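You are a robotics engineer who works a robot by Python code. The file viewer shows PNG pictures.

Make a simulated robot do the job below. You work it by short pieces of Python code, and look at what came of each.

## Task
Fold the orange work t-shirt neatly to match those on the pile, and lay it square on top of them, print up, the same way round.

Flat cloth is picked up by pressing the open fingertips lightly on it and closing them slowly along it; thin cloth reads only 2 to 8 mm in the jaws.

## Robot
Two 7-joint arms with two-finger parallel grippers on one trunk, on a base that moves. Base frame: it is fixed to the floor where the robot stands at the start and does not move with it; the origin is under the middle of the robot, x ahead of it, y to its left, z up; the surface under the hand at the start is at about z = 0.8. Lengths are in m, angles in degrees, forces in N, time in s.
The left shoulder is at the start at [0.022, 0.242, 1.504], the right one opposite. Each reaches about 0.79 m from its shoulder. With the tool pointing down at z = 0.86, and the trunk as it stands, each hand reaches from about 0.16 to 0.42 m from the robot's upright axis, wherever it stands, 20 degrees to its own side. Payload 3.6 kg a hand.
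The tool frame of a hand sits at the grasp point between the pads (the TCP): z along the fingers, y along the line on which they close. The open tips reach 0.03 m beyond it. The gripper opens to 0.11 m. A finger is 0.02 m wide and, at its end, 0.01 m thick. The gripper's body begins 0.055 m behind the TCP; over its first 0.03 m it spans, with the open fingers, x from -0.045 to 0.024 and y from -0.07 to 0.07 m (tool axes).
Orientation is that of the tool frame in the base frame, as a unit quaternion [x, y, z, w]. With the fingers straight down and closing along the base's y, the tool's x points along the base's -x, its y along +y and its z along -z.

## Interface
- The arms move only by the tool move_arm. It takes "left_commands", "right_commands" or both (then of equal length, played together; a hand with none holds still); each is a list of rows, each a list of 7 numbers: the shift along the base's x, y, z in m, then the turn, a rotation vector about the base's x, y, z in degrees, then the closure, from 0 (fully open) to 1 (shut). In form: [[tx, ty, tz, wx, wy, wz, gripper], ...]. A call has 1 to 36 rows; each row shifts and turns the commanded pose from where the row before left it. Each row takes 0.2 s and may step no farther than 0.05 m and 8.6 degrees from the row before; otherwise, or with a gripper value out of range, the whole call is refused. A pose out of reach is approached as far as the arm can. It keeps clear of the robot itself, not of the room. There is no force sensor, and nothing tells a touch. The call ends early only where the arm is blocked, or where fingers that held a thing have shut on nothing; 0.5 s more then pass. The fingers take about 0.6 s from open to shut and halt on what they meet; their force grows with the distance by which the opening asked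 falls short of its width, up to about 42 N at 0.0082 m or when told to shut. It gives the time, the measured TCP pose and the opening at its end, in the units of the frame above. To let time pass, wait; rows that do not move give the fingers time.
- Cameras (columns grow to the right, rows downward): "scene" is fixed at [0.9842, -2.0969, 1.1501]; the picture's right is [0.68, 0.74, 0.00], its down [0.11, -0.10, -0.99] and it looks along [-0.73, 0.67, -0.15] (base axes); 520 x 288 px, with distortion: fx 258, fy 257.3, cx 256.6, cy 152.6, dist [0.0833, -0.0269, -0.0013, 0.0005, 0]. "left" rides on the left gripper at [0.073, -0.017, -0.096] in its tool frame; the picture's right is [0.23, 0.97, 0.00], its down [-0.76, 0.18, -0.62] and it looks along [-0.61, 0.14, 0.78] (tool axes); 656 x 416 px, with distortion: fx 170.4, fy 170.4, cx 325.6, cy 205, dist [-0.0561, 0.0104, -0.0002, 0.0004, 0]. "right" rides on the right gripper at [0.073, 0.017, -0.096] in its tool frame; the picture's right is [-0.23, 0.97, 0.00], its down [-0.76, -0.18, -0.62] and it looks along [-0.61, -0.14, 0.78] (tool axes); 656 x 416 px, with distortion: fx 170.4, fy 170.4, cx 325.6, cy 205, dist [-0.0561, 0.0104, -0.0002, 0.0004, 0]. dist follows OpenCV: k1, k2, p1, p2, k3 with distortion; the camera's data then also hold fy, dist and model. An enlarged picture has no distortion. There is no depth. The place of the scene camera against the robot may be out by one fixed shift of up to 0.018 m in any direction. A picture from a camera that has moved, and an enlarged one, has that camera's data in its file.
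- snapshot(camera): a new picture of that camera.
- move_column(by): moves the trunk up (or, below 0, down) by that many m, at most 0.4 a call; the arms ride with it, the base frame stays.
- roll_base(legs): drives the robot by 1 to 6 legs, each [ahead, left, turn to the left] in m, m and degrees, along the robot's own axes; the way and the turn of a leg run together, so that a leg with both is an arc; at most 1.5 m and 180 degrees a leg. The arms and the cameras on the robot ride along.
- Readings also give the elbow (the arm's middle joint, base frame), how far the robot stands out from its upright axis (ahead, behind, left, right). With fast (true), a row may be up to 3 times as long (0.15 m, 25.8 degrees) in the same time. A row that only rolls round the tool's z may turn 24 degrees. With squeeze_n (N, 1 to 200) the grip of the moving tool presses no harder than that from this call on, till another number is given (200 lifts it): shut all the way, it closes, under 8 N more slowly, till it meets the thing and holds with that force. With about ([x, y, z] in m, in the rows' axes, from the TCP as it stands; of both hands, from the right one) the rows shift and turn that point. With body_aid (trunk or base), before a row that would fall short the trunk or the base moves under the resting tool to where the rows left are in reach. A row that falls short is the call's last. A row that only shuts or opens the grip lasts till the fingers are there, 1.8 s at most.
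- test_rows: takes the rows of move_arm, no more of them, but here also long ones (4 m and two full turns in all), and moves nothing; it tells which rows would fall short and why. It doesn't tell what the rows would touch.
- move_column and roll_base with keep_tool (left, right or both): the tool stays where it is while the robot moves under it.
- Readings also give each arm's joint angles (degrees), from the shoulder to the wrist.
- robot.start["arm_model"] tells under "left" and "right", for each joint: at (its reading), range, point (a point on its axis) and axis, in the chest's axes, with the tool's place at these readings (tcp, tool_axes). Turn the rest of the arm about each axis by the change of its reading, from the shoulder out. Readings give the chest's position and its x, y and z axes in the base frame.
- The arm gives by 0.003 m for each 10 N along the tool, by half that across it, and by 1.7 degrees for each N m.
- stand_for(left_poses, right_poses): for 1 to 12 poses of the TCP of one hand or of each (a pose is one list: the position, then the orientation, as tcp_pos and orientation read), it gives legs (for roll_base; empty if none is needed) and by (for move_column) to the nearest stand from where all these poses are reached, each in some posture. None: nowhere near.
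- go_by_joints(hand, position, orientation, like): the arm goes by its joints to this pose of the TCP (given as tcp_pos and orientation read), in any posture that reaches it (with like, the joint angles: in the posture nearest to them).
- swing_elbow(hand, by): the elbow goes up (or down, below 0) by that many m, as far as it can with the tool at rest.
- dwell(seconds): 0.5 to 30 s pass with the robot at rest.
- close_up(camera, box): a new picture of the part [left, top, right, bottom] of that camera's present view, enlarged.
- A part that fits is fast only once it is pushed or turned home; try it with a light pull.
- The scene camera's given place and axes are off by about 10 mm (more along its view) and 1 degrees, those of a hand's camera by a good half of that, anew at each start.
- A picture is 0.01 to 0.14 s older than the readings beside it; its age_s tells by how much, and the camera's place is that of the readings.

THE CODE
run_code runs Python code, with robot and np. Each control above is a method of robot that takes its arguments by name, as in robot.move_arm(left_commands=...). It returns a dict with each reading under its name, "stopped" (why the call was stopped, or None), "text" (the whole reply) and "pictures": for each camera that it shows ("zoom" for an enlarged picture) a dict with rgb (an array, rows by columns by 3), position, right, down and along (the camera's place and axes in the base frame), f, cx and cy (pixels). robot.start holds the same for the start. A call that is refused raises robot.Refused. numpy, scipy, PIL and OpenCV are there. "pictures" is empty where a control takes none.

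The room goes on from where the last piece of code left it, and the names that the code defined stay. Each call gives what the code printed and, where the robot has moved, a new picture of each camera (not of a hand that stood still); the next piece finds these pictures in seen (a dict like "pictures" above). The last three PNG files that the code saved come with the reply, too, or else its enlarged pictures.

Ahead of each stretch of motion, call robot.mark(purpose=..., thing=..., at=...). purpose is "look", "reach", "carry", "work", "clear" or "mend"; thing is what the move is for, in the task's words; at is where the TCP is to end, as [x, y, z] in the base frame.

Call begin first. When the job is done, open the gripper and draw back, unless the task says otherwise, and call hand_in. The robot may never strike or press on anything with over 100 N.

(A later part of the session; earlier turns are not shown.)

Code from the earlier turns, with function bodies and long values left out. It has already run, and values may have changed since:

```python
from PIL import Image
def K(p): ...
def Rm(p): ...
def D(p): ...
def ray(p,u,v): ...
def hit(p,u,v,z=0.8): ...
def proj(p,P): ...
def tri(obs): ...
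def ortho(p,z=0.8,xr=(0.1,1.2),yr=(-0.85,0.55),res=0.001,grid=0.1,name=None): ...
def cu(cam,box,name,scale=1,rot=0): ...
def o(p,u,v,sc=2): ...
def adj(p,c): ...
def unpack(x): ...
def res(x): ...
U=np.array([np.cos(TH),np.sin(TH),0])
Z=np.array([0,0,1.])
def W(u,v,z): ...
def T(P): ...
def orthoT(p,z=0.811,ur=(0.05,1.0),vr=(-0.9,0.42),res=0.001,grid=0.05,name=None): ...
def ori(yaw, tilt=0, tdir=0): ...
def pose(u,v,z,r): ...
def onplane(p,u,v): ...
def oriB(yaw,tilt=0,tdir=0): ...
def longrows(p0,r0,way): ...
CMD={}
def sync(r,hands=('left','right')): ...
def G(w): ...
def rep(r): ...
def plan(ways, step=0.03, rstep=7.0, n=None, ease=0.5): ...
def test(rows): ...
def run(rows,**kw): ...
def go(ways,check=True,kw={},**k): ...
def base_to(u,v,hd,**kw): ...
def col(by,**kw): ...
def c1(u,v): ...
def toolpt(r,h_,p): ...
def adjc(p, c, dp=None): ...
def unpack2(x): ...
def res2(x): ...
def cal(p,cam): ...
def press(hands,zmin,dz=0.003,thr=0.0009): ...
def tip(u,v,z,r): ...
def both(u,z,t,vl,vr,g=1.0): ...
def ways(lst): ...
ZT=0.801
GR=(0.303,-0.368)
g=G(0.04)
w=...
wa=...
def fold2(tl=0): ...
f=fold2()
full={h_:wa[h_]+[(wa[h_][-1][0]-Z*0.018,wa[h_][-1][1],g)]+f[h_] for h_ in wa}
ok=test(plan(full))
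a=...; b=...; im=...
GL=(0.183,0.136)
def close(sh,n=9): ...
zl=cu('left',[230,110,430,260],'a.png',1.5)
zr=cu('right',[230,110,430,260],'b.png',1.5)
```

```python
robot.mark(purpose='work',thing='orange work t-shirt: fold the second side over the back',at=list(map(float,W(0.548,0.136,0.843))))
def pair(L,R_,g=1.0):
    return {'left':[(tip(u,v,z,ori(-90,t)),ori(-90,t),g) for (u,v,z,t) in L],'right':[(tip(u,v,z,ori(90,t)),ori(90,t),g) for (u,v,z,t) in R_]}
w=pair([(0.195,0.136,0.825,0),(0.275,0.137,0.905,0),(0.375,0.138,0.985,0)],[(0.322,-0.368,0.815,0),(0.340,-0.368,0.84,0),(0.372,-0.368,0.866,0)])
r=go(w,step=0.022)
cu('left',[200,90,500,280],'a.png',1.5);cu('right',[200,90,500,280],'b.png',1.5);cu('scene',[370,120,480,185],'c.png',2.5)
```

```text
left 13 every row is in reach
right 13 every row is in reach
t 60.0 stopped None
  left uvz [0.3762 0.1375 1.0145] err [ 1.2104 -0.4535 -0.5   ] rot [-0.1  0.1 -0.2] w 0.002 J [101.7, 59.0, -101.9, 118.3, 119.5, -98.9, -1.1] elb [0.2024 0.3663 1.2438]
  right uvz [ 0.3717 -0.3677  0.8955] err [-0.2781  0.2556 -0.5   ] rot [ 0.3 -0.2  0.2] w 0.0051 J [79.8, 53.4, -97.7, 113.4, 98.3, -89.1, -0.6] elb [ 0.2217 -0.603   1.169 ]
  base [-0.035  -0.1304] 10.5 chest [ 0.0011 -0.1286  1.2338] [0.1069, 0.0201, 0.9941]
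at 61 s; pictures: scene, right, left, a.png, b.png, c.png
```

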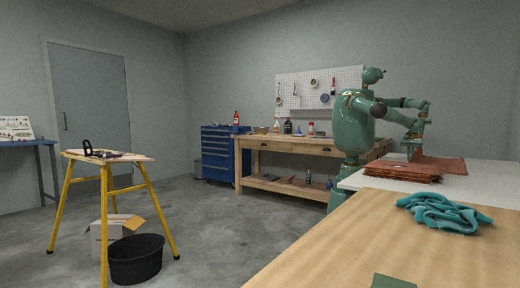

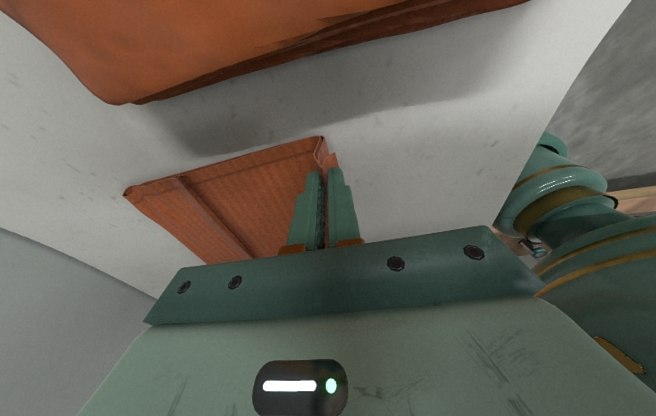

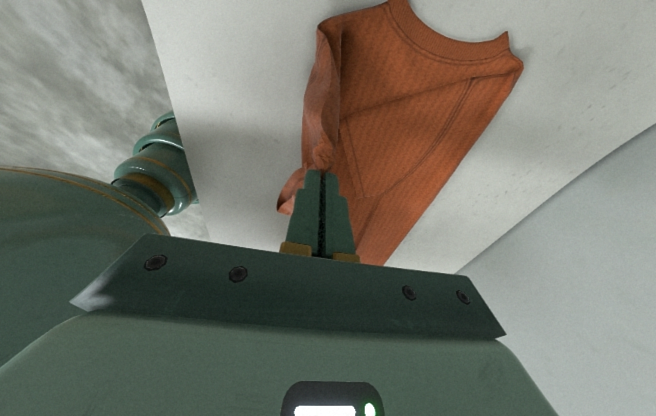

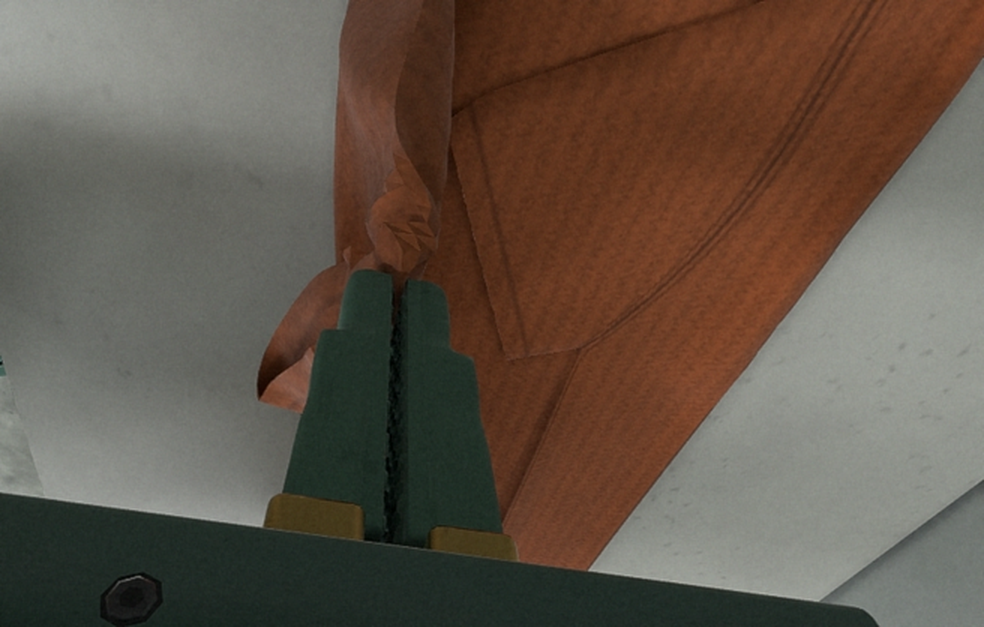

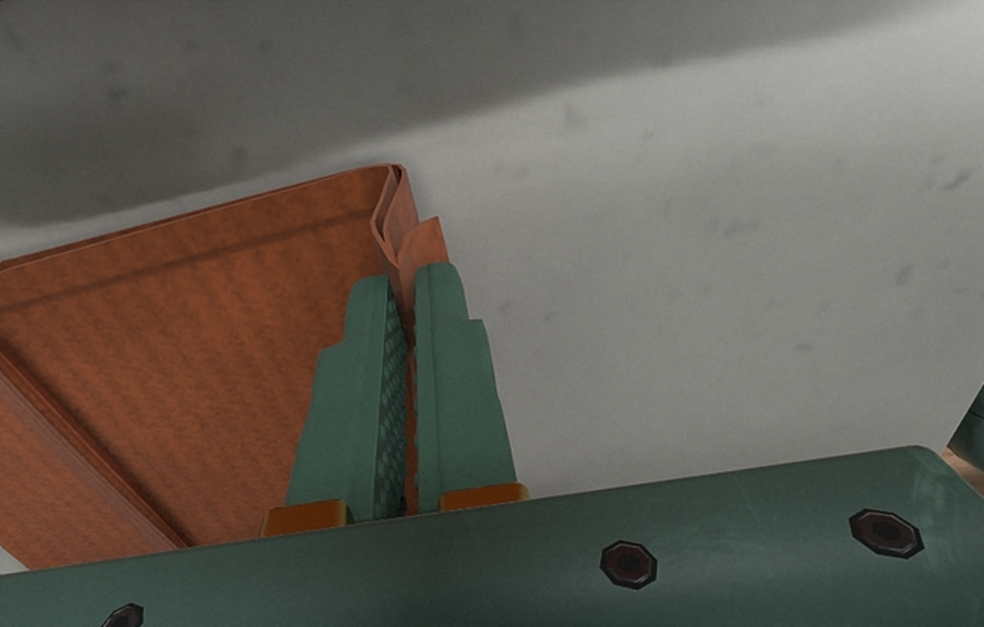

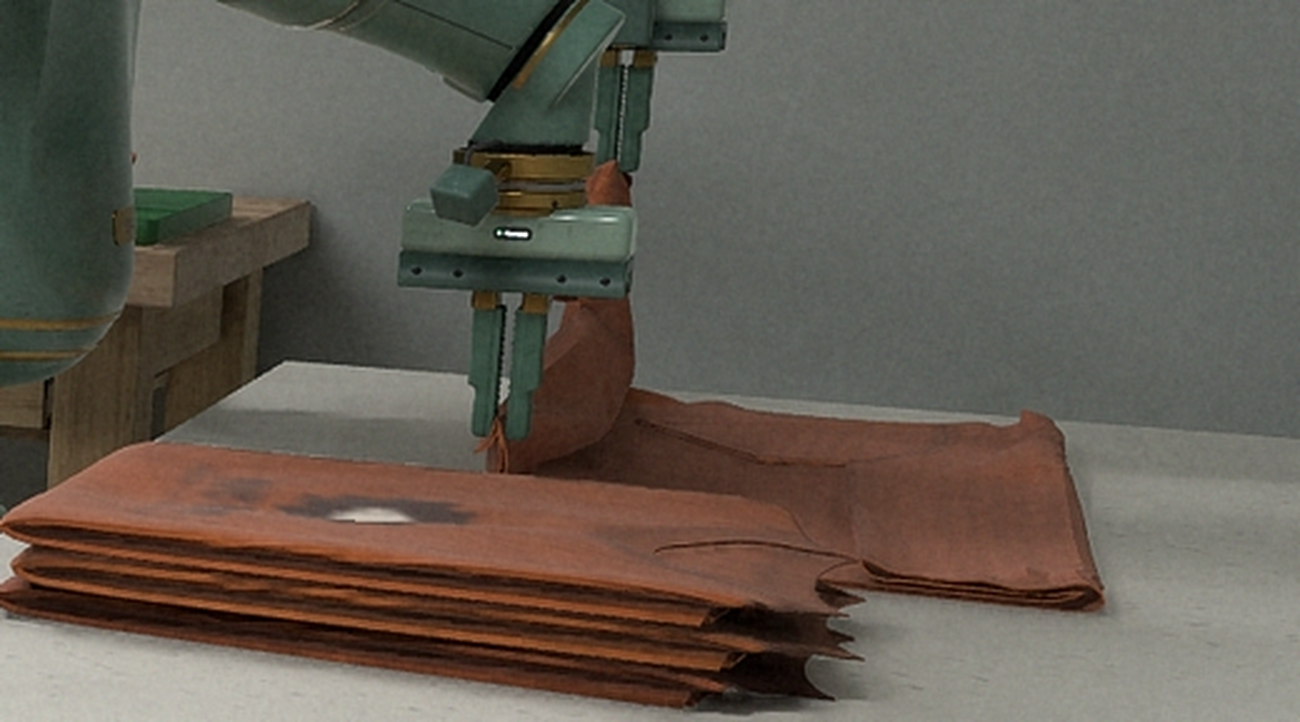

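```python
w=pair([(0.47,0.139,0.915,0),(0.545,0.139,0.82,0)],[(0.402,-0.369,0.846,0),(0.413,-0.369,0.817,0)])
r=go(w,step=0.022)
zl=cu('left',[60,40,460,280],'a.png',1.5);zr=cu('right',[150,90,500,280],'b.png',1.5);cu('scene',[370,130,480,185],'c.png',2.5)
```

```text
left 11 every row is in reach
right 11 every row is in reach
t 63.3 stopped None
  left uvz [0.5456 0.1386 0.8485] err [ 0.5811 -0.411  -1.5   ] rot [-0.1 -0.1 -0.1] w 0.002 J [78.9, 28.3, -96.7, 54.3, 109.4, -81.6, -39.4] elb [0.2925 0.2371 1.144 ]
  right uvz [ 0.4134 -0.3693  0.8469] err [ 0.4266 -0.2984 -0.1   ] rot [ 0.3 -0.2  0.2] w 0.0051 J [74.4, 46.7, -96.5, 98.3, 95.0, -83.3, -10.2] elb [ 0.2389 -0.5765  1.1419]
  base [-0.035  -0.1304] 10.5 chest [ 0.0012 -0.1287  1.2343] [0.1068, 0.02, 0.9941]
at 63 s; pictures: scene, right, left, a.png, b.png, c.png
```

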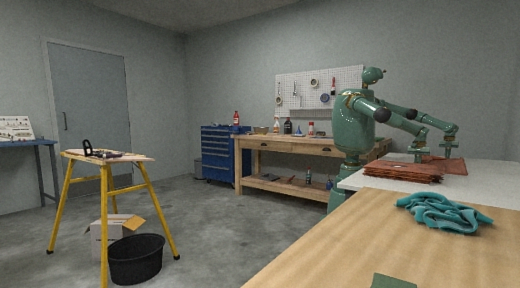

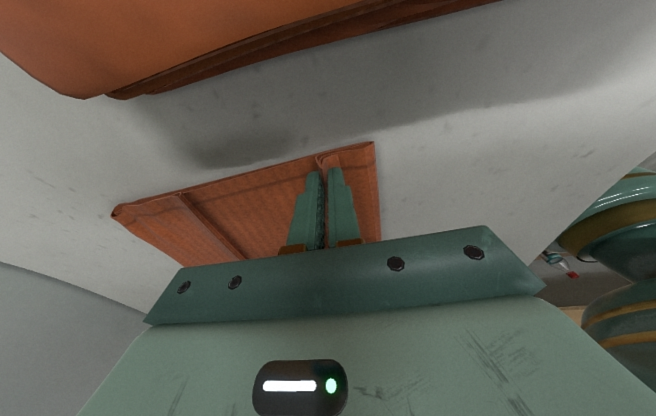

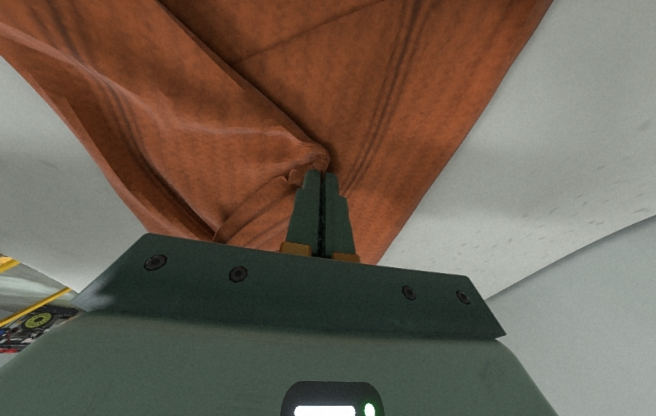

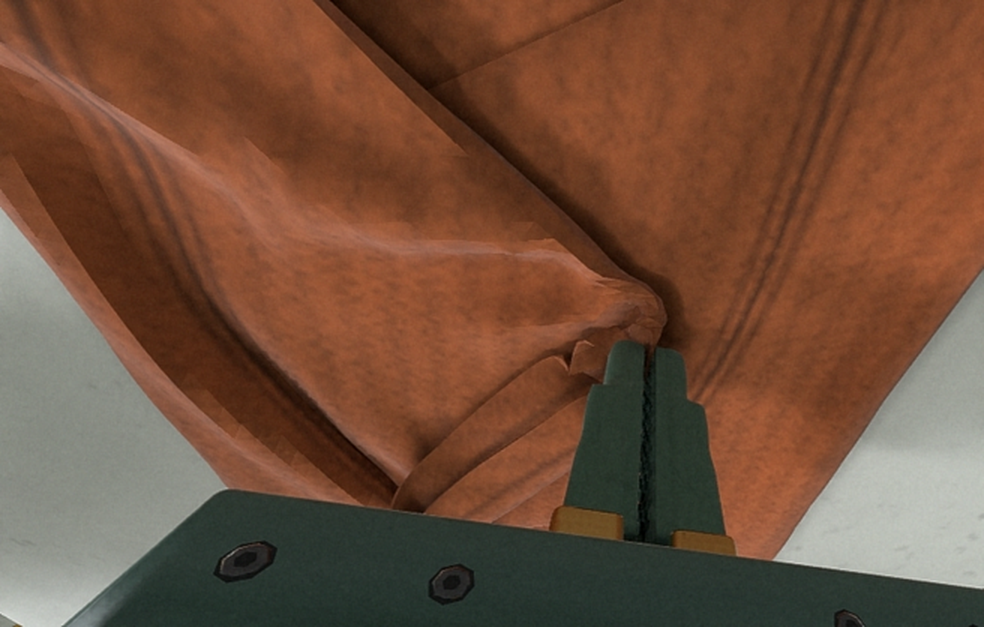

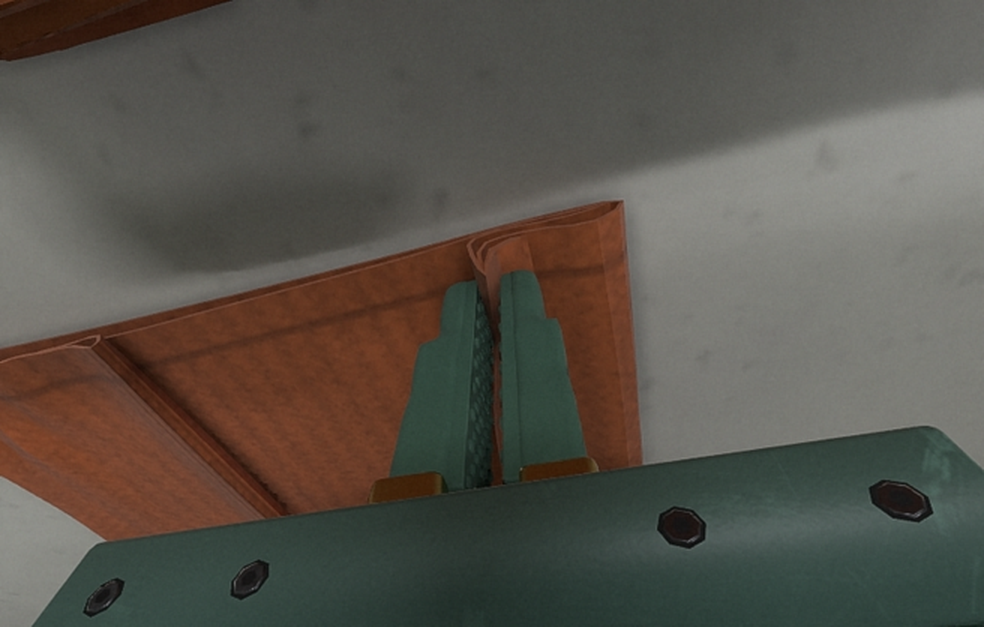

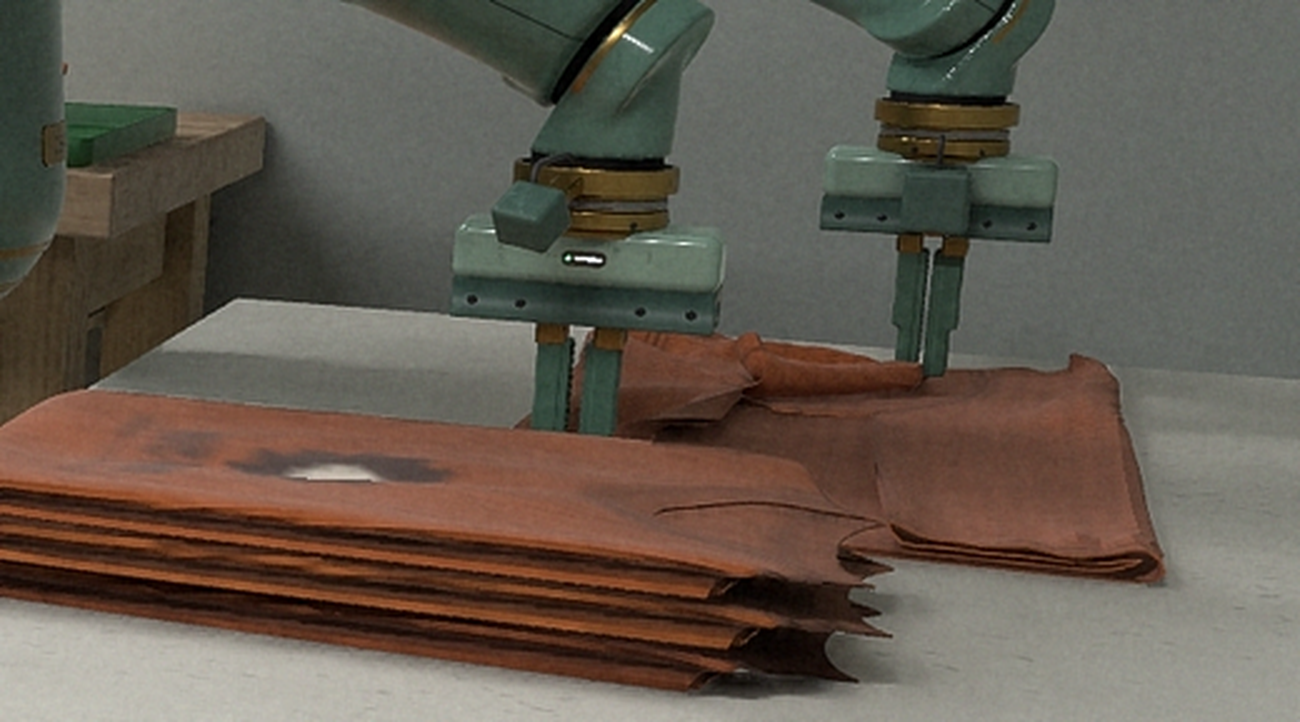

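```python
P5=dict(seen)
a=orthoT(cal(P5['left'],'left'),z=0.806,ur=(0.28,0.72),vr=(-0.1,0.34),res=0.0006);b=orthoT(cal(P5['right'],'right'),z=0.806,ur=(0.28,0.72),vr=(-0.45,-0.1),res=0.0006)
im=Image.new('RGB',(a.width+b.width,a.height));im.paste(a,(0,0));im.paste(b,(a.width,0));im.save('c.png')
```

```text
at 63 s; pictures: c.png
```

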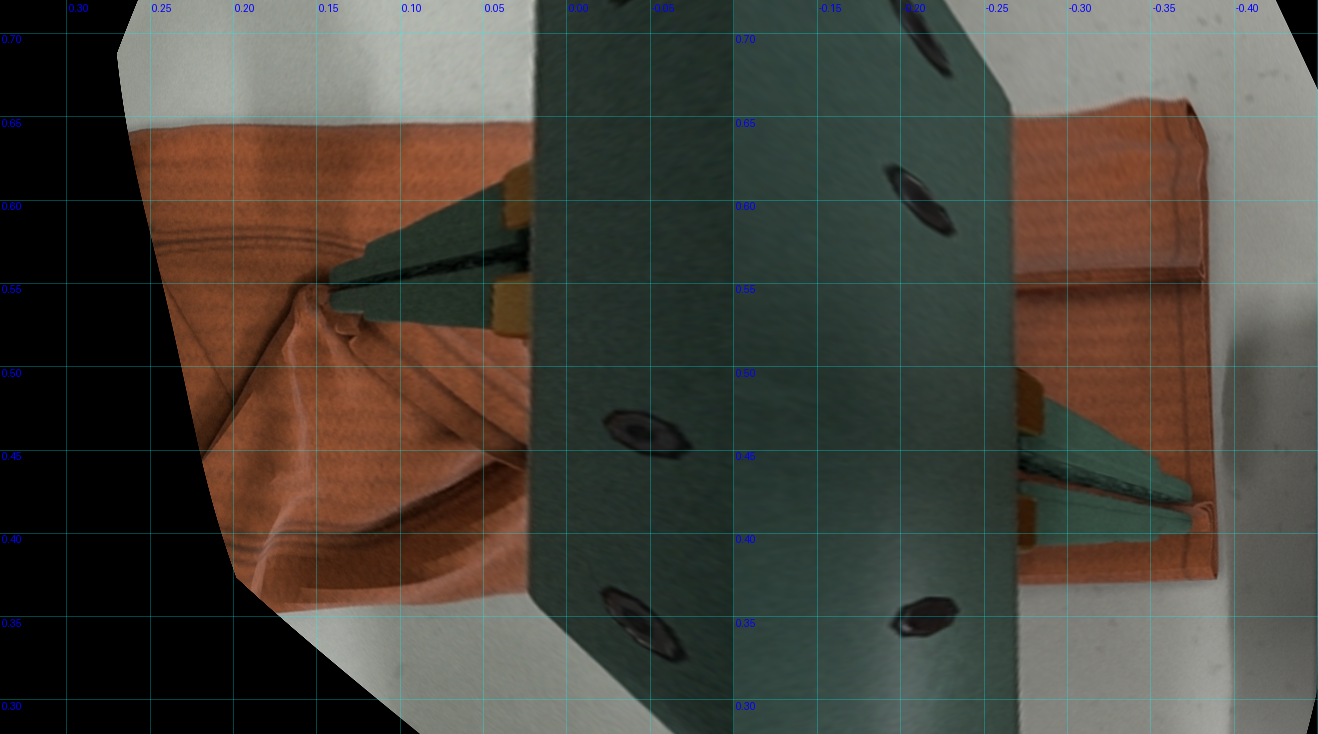

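```python
w=pair([(0.558,0.139,0.816,0)],[(0.414,-0.369,0.815,0)])
r=go(w,n=3)
robot.mark(purpose='clear',thing='orange work t-shirt, second side fold',at=list(map(float,W(0.53,0.16,1.0))))
g=G(0.03)
w=pair([(0.569,0.139,0.824,0)],[(0.426,-0.369,0.823,0)],g)
r=go(w,n=4,ease=0)
g=G(0.05)
w=pair([(0.572,0.14,0.87,0),(0.52,0.15,1.02,0)],[(0.436,-0.369,0.87,0),(0.45,-0.35,1.02,0)],g)
r=go(w,step=0.03)
```

```text
left 3 every row is in reach
right 3 every row is in reach
t 64.3 stopped None
  left uvz [0.5586 0.1383 0.8448] err [ 0.6482 -0.6742 -1.2   ] rot [-0.1 -0.1 -0.1] w 0.002 J [78.2, 24.6, -95.4, 46.6, 110.2, -82.0, -43.5] elb [0.2992 0.2176 1.138 ]
  right uvz [ 0.4142 -0.3691  0.8451] err [ 0.1692 -0.1297  0.1   ] rot [ 0.3 -0.2  0.2] w 0.0051 J [74.3, 46.5, -96.5, 97.8, 94.9, -83.2, -10.5] elb [ 0.2388 -0.5758  1.141 ]
  base [-0.035  -0.1304] 10.5 chest [ 0.0011 -0.1287  1.2343] [0.1067, 0.02, 0.9941]
left 4 every row is in reach
right 4 every row is in reach
t 65.7 stopped None
  left uvz [0.5699 0.138  0.8526] err [ 0.8727 -1.0059 -1.4   ] rot [-0.2  0.1 -0.1] w 0.0303 J [78.7, 21.9, -94.3, 41.1, 111.6, -83.8, -46.0] elb [0.3047 0.2034 1.1401]
  right uvz [ 0.4263 -0.3687  0.8533] err [0.3431 0.2794 0.3   ] rot [0.2 0.  0.2] w 0.0303 J [75.4, 45.5, -95.8, 95.7, 97.1, -84.3, -11.8] elb [ 0.2449 -0.5716  1.144 ]
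  base [-0.035  -0.1304] 10.5 chest [ 0.0012 -0.1287  1.2343] [0.1068, 0.02, 0.9941]
left 7 every row is in reach
right 7 every row is in reach
t 67.7 stopped None
  left uvz [0.5208 0.1496 1.0488] err [ 0.7701 -0.3505 -1.2   ] rot [-0.2 -0.  -0.2] w 0.05 J [100.6, 41.3, -96.0, 78.4, 127.6, -106.1, -19.9] elb [0.2713 0.2978 1.2488]
  right uvz [ 0.4505 -0.3504  1.0499] err [ 0.4515 -0.3712 -0.1   ] rot [0.4 0.1 0.2] w 0.0503 J [100.5, 45.4, -94.3, 100.4, 126.8, -106.6, -1.2] elb [ 0.2612 -0.5716  1.2479]
  base [-0.035  -0.1304] 10.5 chest [ 0.0012 -0.1287  1.2341] [0.1069, 0.02, 0.9941]
at 68 s; pictures: scene, right, left
```

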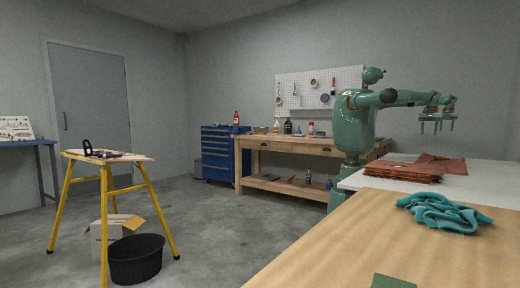

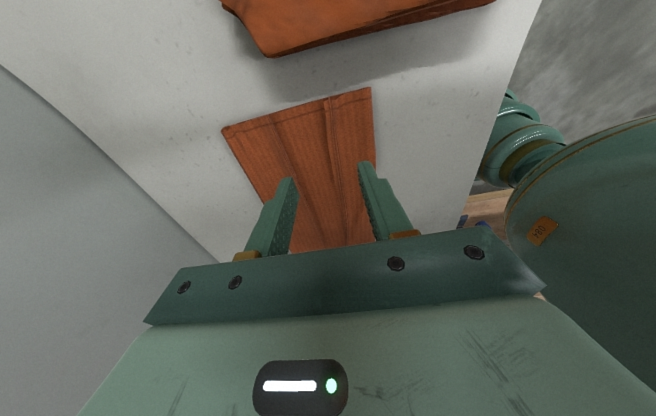

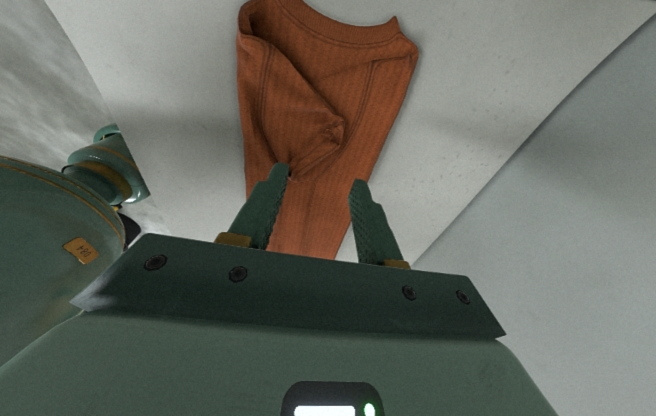

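```python
P6=dict(seen)
zl=cu('left',[200,0,460,230],'a.png',2);zr=cu('right',[200,70,420,260],'b.png',2)
a=orthoT(cal(zl,'left'),z=0.806,ur=(0.3,0.72),vr=(-0.2,0.35),res=0.0007);b=orthoT(cal(zr,'right'),z=0.806,ur=(0.3,0.72),vr=(-0.45,0.05),res=0.0007)
im=Image.new('RGB',(a.width+b.width,a.height));im.paste(a,(0,0));im.paste(b,(a.width,0));im.save('c.png')
zs=cu('scene',[395,145,475,185],'b.png',2.5)
```

```text
at 68 s; pictures: a.png, c.png, b.png
```

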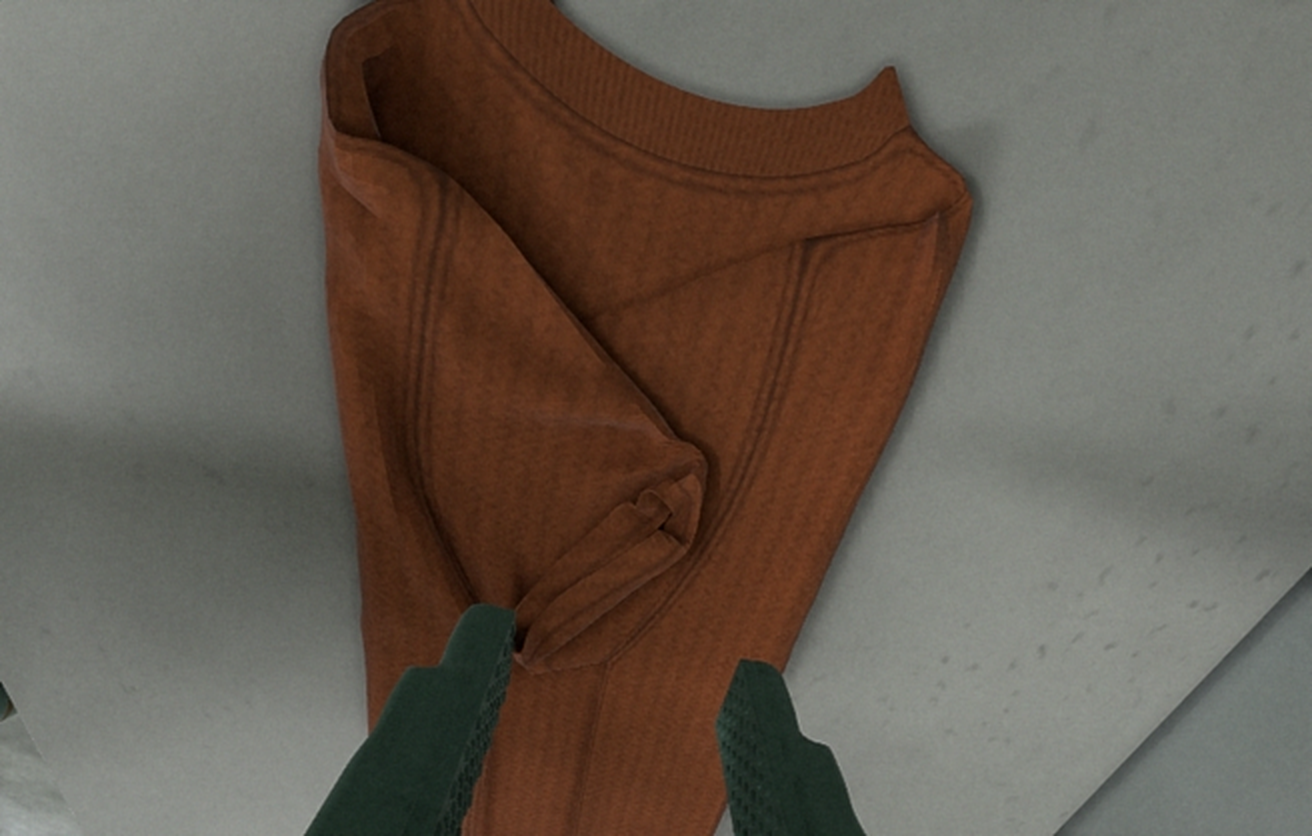

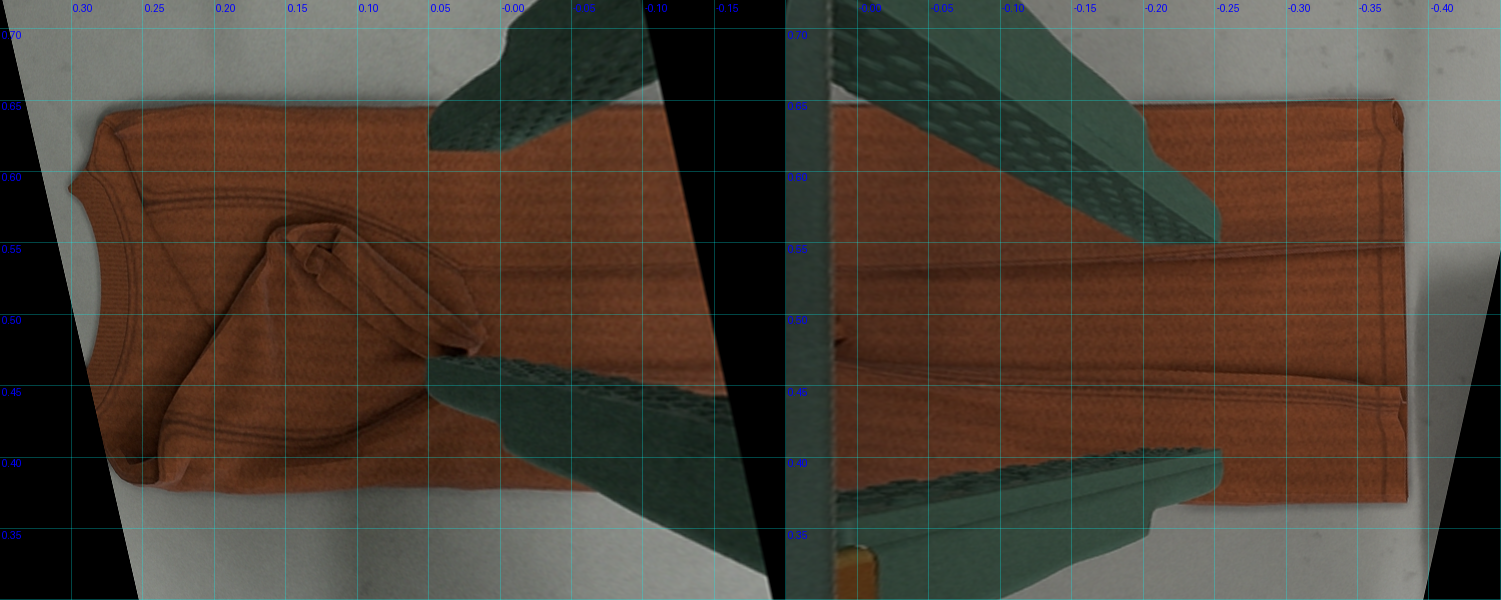

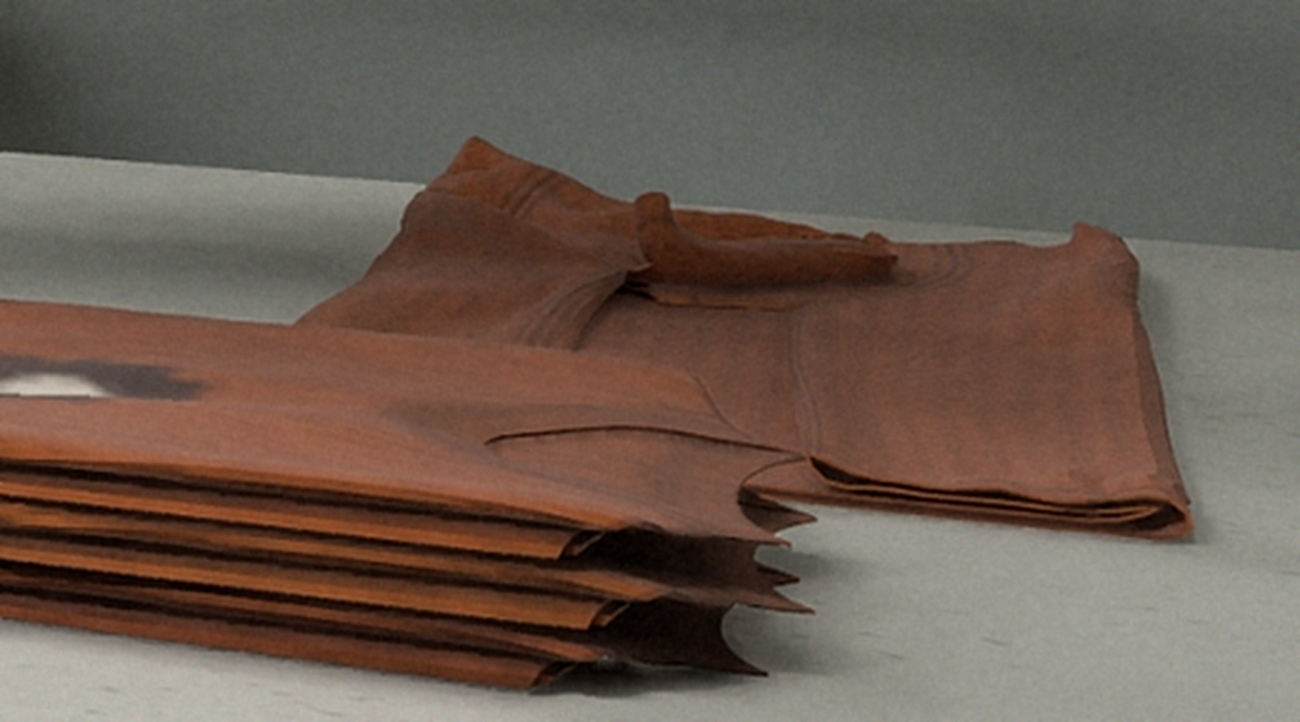

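```python
zc=cu('left',[275,105,365,190],'a.png',2)
zc2=cu('left',[225,0,305,70],'b.png',1.5)
zc3=cu('right',[290,205,370,260],'c.png',2)
```

```text
at 68 s; pictures: a.png, b.png, c.png
```

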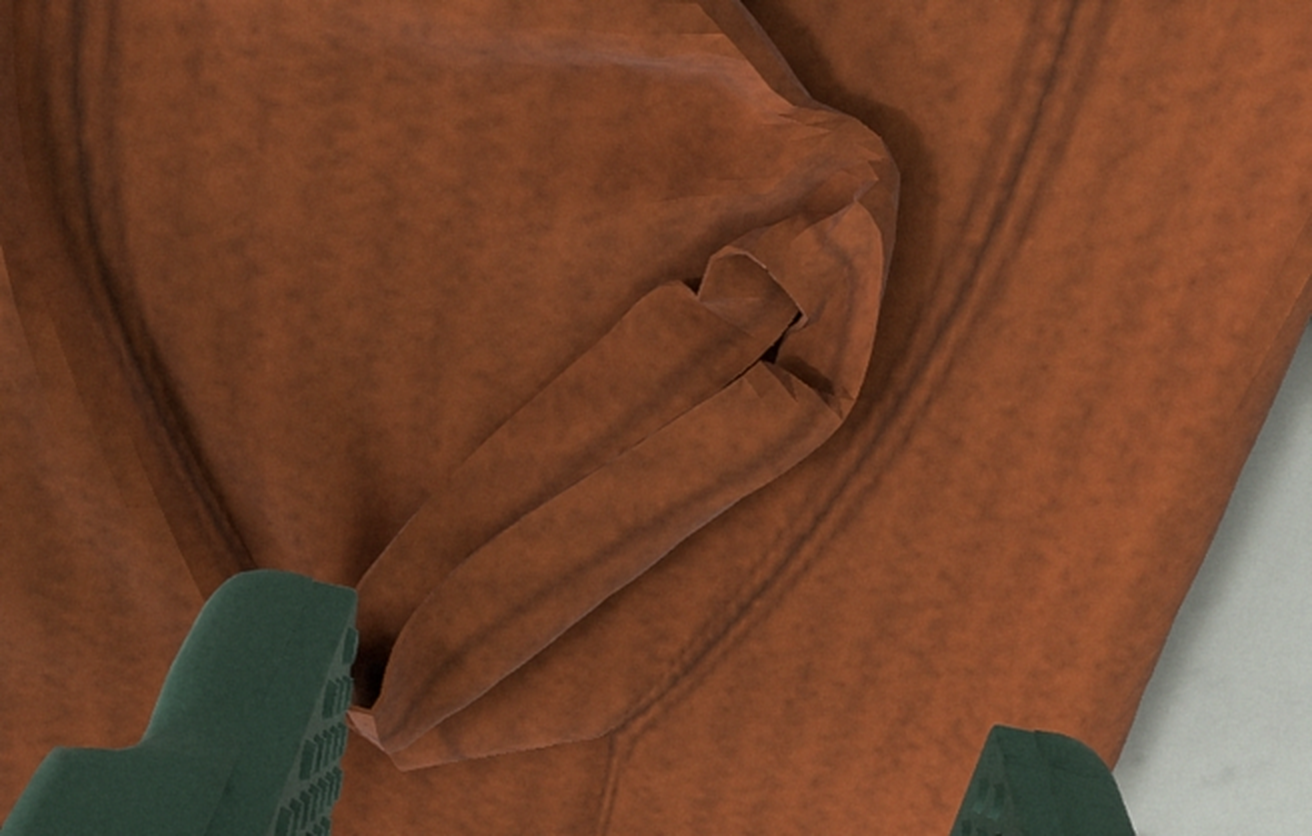

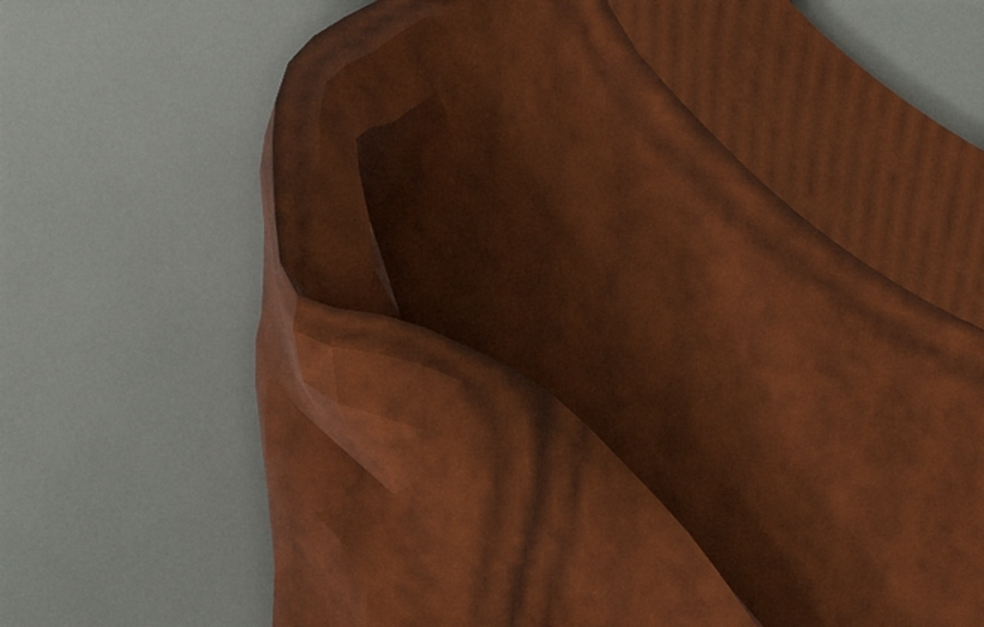

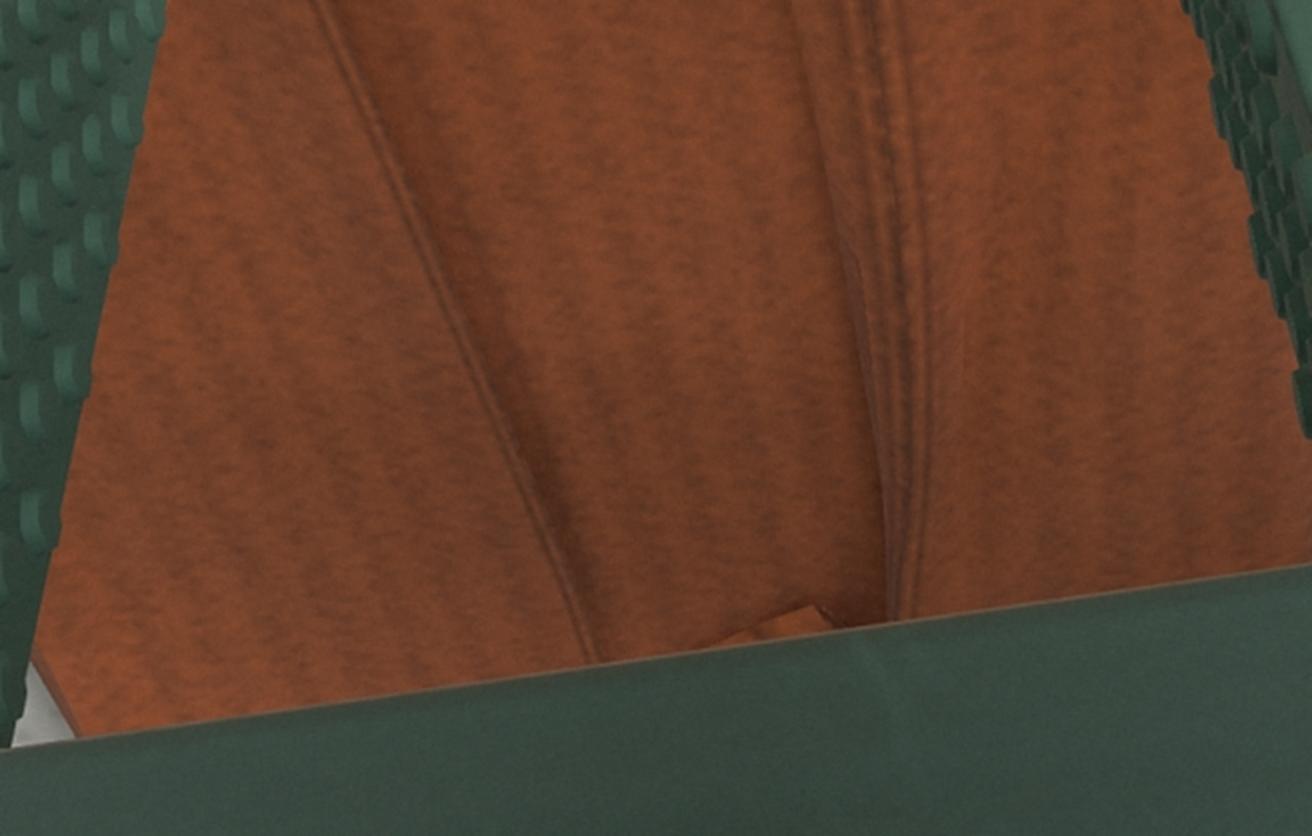

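```python
def ob(p,cam,u,v,sc): return (cal(p,cam),(u+.5)/sc-.5,(v+.5)/sc-.5)
for nm,a,b in [('cuff low corner',ob(zc,'left',368,725,2),ob(zs,'scene',650,194,2.5)),('cuff tip',ob(zc,'left',840,415,2),ob(zs,'scene',895,260,2.5)),('cuff tip top',ob(zc,'left',858,205,2),ob(zs,'scene',875,235,2.5)),
  ('loop top',ob(zc2,'left',297,297,1.5),ob(zs,'scene',475,138,2.5)),('far shoulder',ob(zl,'left',938,215,2),ob(zs,'scene',1085,224,2.5)),('seam top',ob(zl,'left',445,175,2),ob(zs,'scene',548,170,2.5)),('pit1',ob(zc,'left',612,735,2),ob(zs,'scene',795,310,2.5)),('slv1 low',ob(zc,'left',402,768,2),ob(zs,'scene',662,303,2.5)),
  ('hem far',ob(zr,'right',0,0,2),None)]:
    if b is None: continue
    X,e=tri([a,b]);print(nm,T(X),e)
```

```text
cuff low corner [0.4761 0.0417 0.8445] [0.0035, 0.0035]
cuff tip [0.5592 0.1138 0.8154] [0.0013, 0.0013]
cuff tip top [0.5512 0.1523 0.8202] [0.0016, 0.0016]
loop top [0.395  0.2367 0.8388] [0.0016, 0.0016]
far shoulder [0.6233 0.2677 0.8167] [0.0003, 0.0003]
seam top [0.427  0.2349 0.8262] [0.0038, 0.0038]
pit1 [0.5289 0.0265 0.8033] [0.0019, 0.0019]
slv1 low [0.4832 0.0074 0.804 ] [0.0012, 0.0012]
at 68 s; pictures: none, as the robot has not moved
```

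```python
n_=np.array([0.745,-0.667]);c_=np.array([0.519,0.076]);ry=ori(-42);g=G(0.052)
a_=c_-0.058*n_;b_=c_+0.045*n_;e_=c_+0.06*n_
robot.mark(purpose='work',thing='orange work t-shirt: smooth out the turned-back cuff',at=list(map(float,W(*b_,0.843))))
w={'left':[(tip(a_[0]-0.004,a_[1]+0.006,0.87,ry),ry,g),(tip(*a_,0.8135,ry),ry,g)]}
w2={'left':[(tip(*b_,0.8125,ry),ry,g)]}
test(plan({'left':w['left']+w2['left']}))
r=go(w,step=0.03)
cu('left',[200,90,460,270],'a.png',1.5)
r=go(w2,step=0.012,ease=0.3)
cu('left',[200,60,460,270],'b.png',1.5);zs=cu('scene',[395,145,475,185],'c.png',2.5)
```

```text
left 13 every row is in reach
left 9 every row is in reach
t 70.1 stopped None
  left uvz [0.4767 0.1141 0.8423] err [ 0.942  -0.5705 -1.2   ] rot [0.1 0.3 0. ] w 0.05 J [82.5, 36.7, -106.0, 79.3, 104.4, -76.3, 25.2] elb [0.2757 0.2778 1.1601]
  right uvz [ 0.4504 -0.3503  1.0499] err [ 0.3712 -0.2548 -0.1   ] rot [0.4 0.1 0.2] w 0.0503 J [100.6, 45.4, -94.3, 100.5, 126.8, -106.6, -1.1] elb [ 0.2612 -0.5716  1.2479]
  base [-0.035  -0.1304] 10.5 chest [ 0.0012 -0.1286  1.2336] [0.1071, 0.0201, 0.994]
left 9 every row is in reach
t 72.4 stopped None
  left uvz [0.5536 0.0454 0.8411] err [ 1.0674 -0.573  -1.4   ] rot [0.1 0.3 0. ] w 0.05 J [79.7, 14.8, -100.5, 46.3, 111.5, -81.3, 14.3] elb [0.3141 0.1661 1.139 ]
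  right uvz [ 0.4504 -0.3502  1.0498] err [ 0.3893 -0.1564 -0.2   ] rot [0.4 0.1 0.2] w 0.0503 J [100.6, 45.4, -94.3, 100.5, 126.8, -106.6, -1.1] elb [ 0.2612 -0.5716  1.2479]
  base [-0.035  -0.1304] 10.5 chest [ 0.0013 -0.1285  1.2336] [0.1072, 0.0202, 0.994]
at 72 s; pictures: scene, left, a.png, b.png, c.png
```

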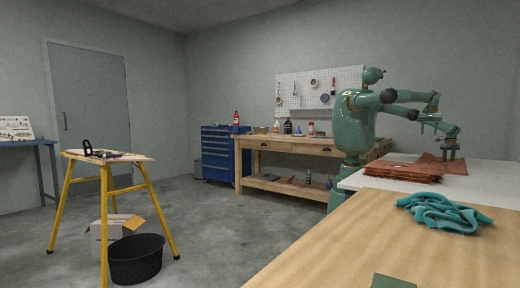

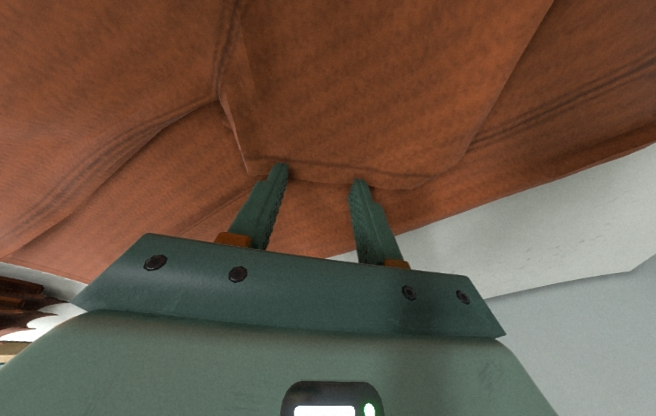

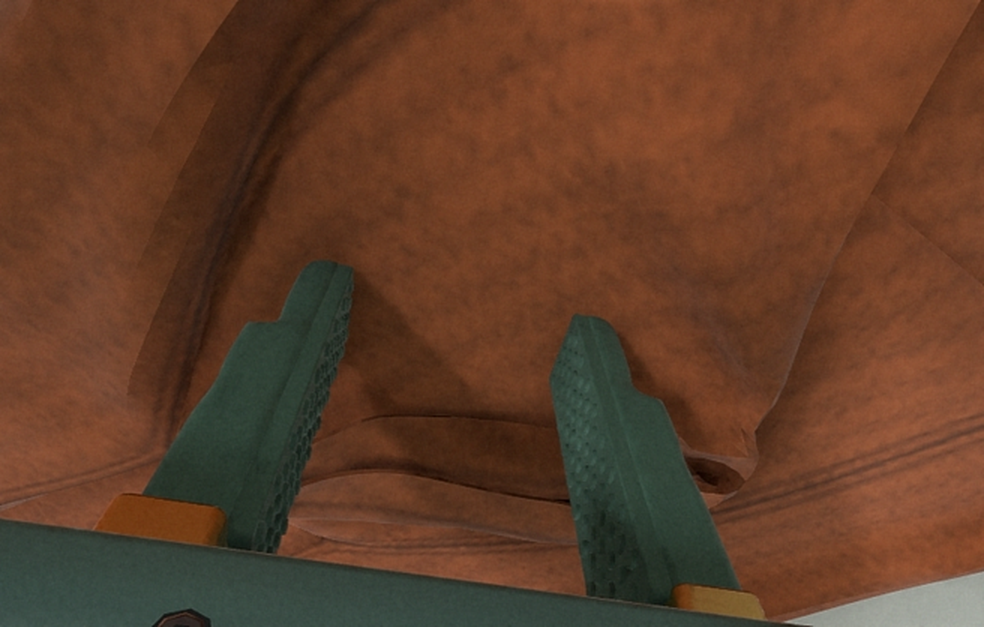

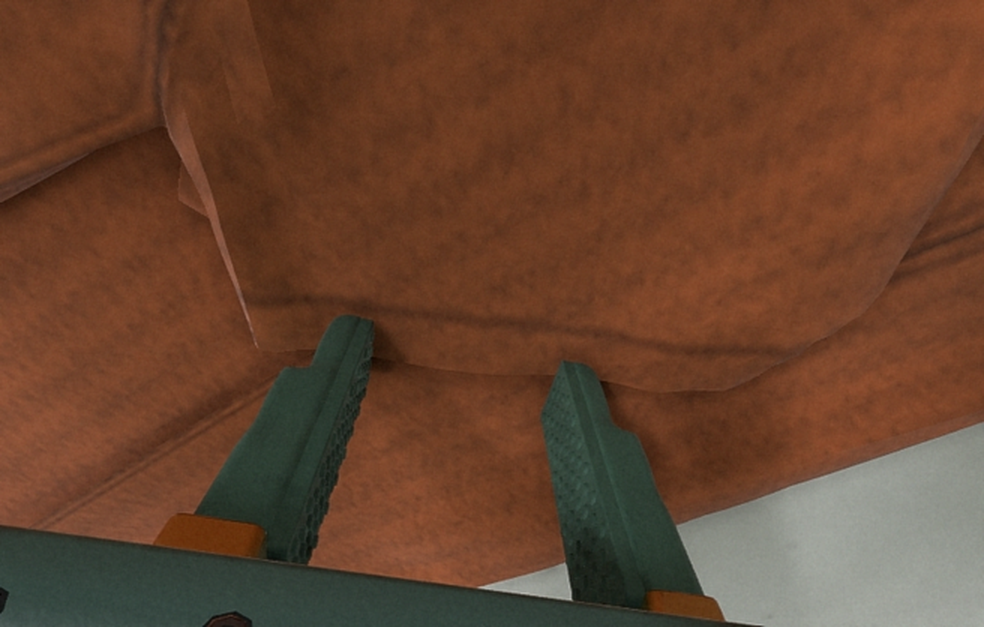

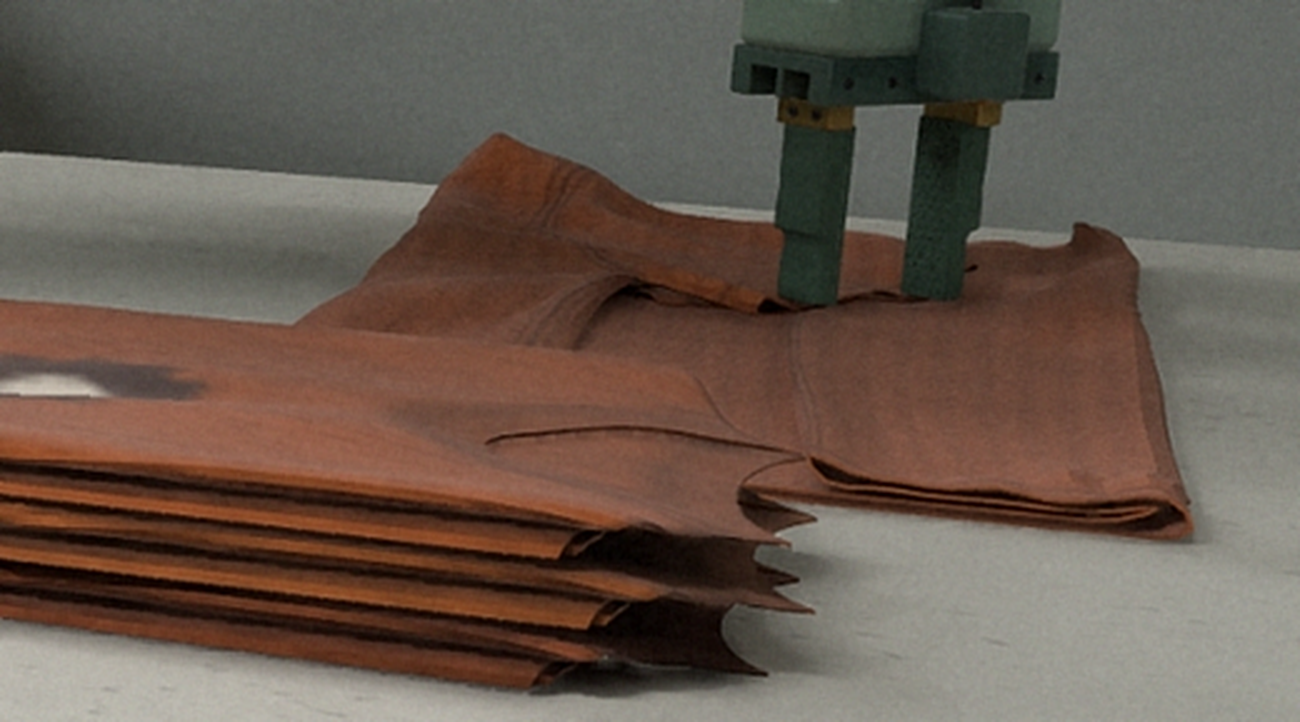

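```python
robot.mark(purpose='work',thing='orange work t-shirt: press the fold at the shoulder flat',at=list(map(float,W(0.395,0.226,0.836))))
g=G(0.004)
w={'left':[(tip(0.556,0.043,0.85,ori(-45)),ori(-45),G(0.05)),(tip(0.48,0.14,0.895,ori(-70)),ori(-70),G(0.02)),(tip(0.402,0.224,0.875,ori(-90)),ori(-90),g)]}
r=go(w,step=0.03)
zl=cu('left',[200,60,460,270],'a.png',1.5);zs=cu('scene',[395,145,475,185],'c.png',2.5)
orthoT(cal(zl,'left'),z=0.83,ur=(0.33,0.52),vr=(0.12,0.31),res=0.0003,grid=0.01,name='b.png')
```

```text
left 10 every row is in reach
t 74.7 stopped None
  left uvz [0.4027 0.2241 0.9039] err [ 0.6682  0.0922 -1.1   ] rot [-0.2 -0.   0.2] w 0.0041 J [85.2, 63.4, -101.0, 102.6, 104.4, -83.8, -24.7] elb [0.1795 0.3796 1.1942]
  right uvz [ 0.4501 -0.3501  1.05  ] err [ 0.0942 -0.1023  0.    ] rot [0.4 0.1 0.2] w 0.0503 J [100.7, 45.5, -94.3, 100.5, 126.9, -106.7, -1.1] elb [ 0.2613 -0.5717  1.247 ]
  base [-0.035  -0.1304] 10.5 chest [ 0.0011 -0.1283  1.2329] [0.1074, 0.0204, 0.994]
at 75 s; pictures: scene, left, a.png, c.png, b.png
```

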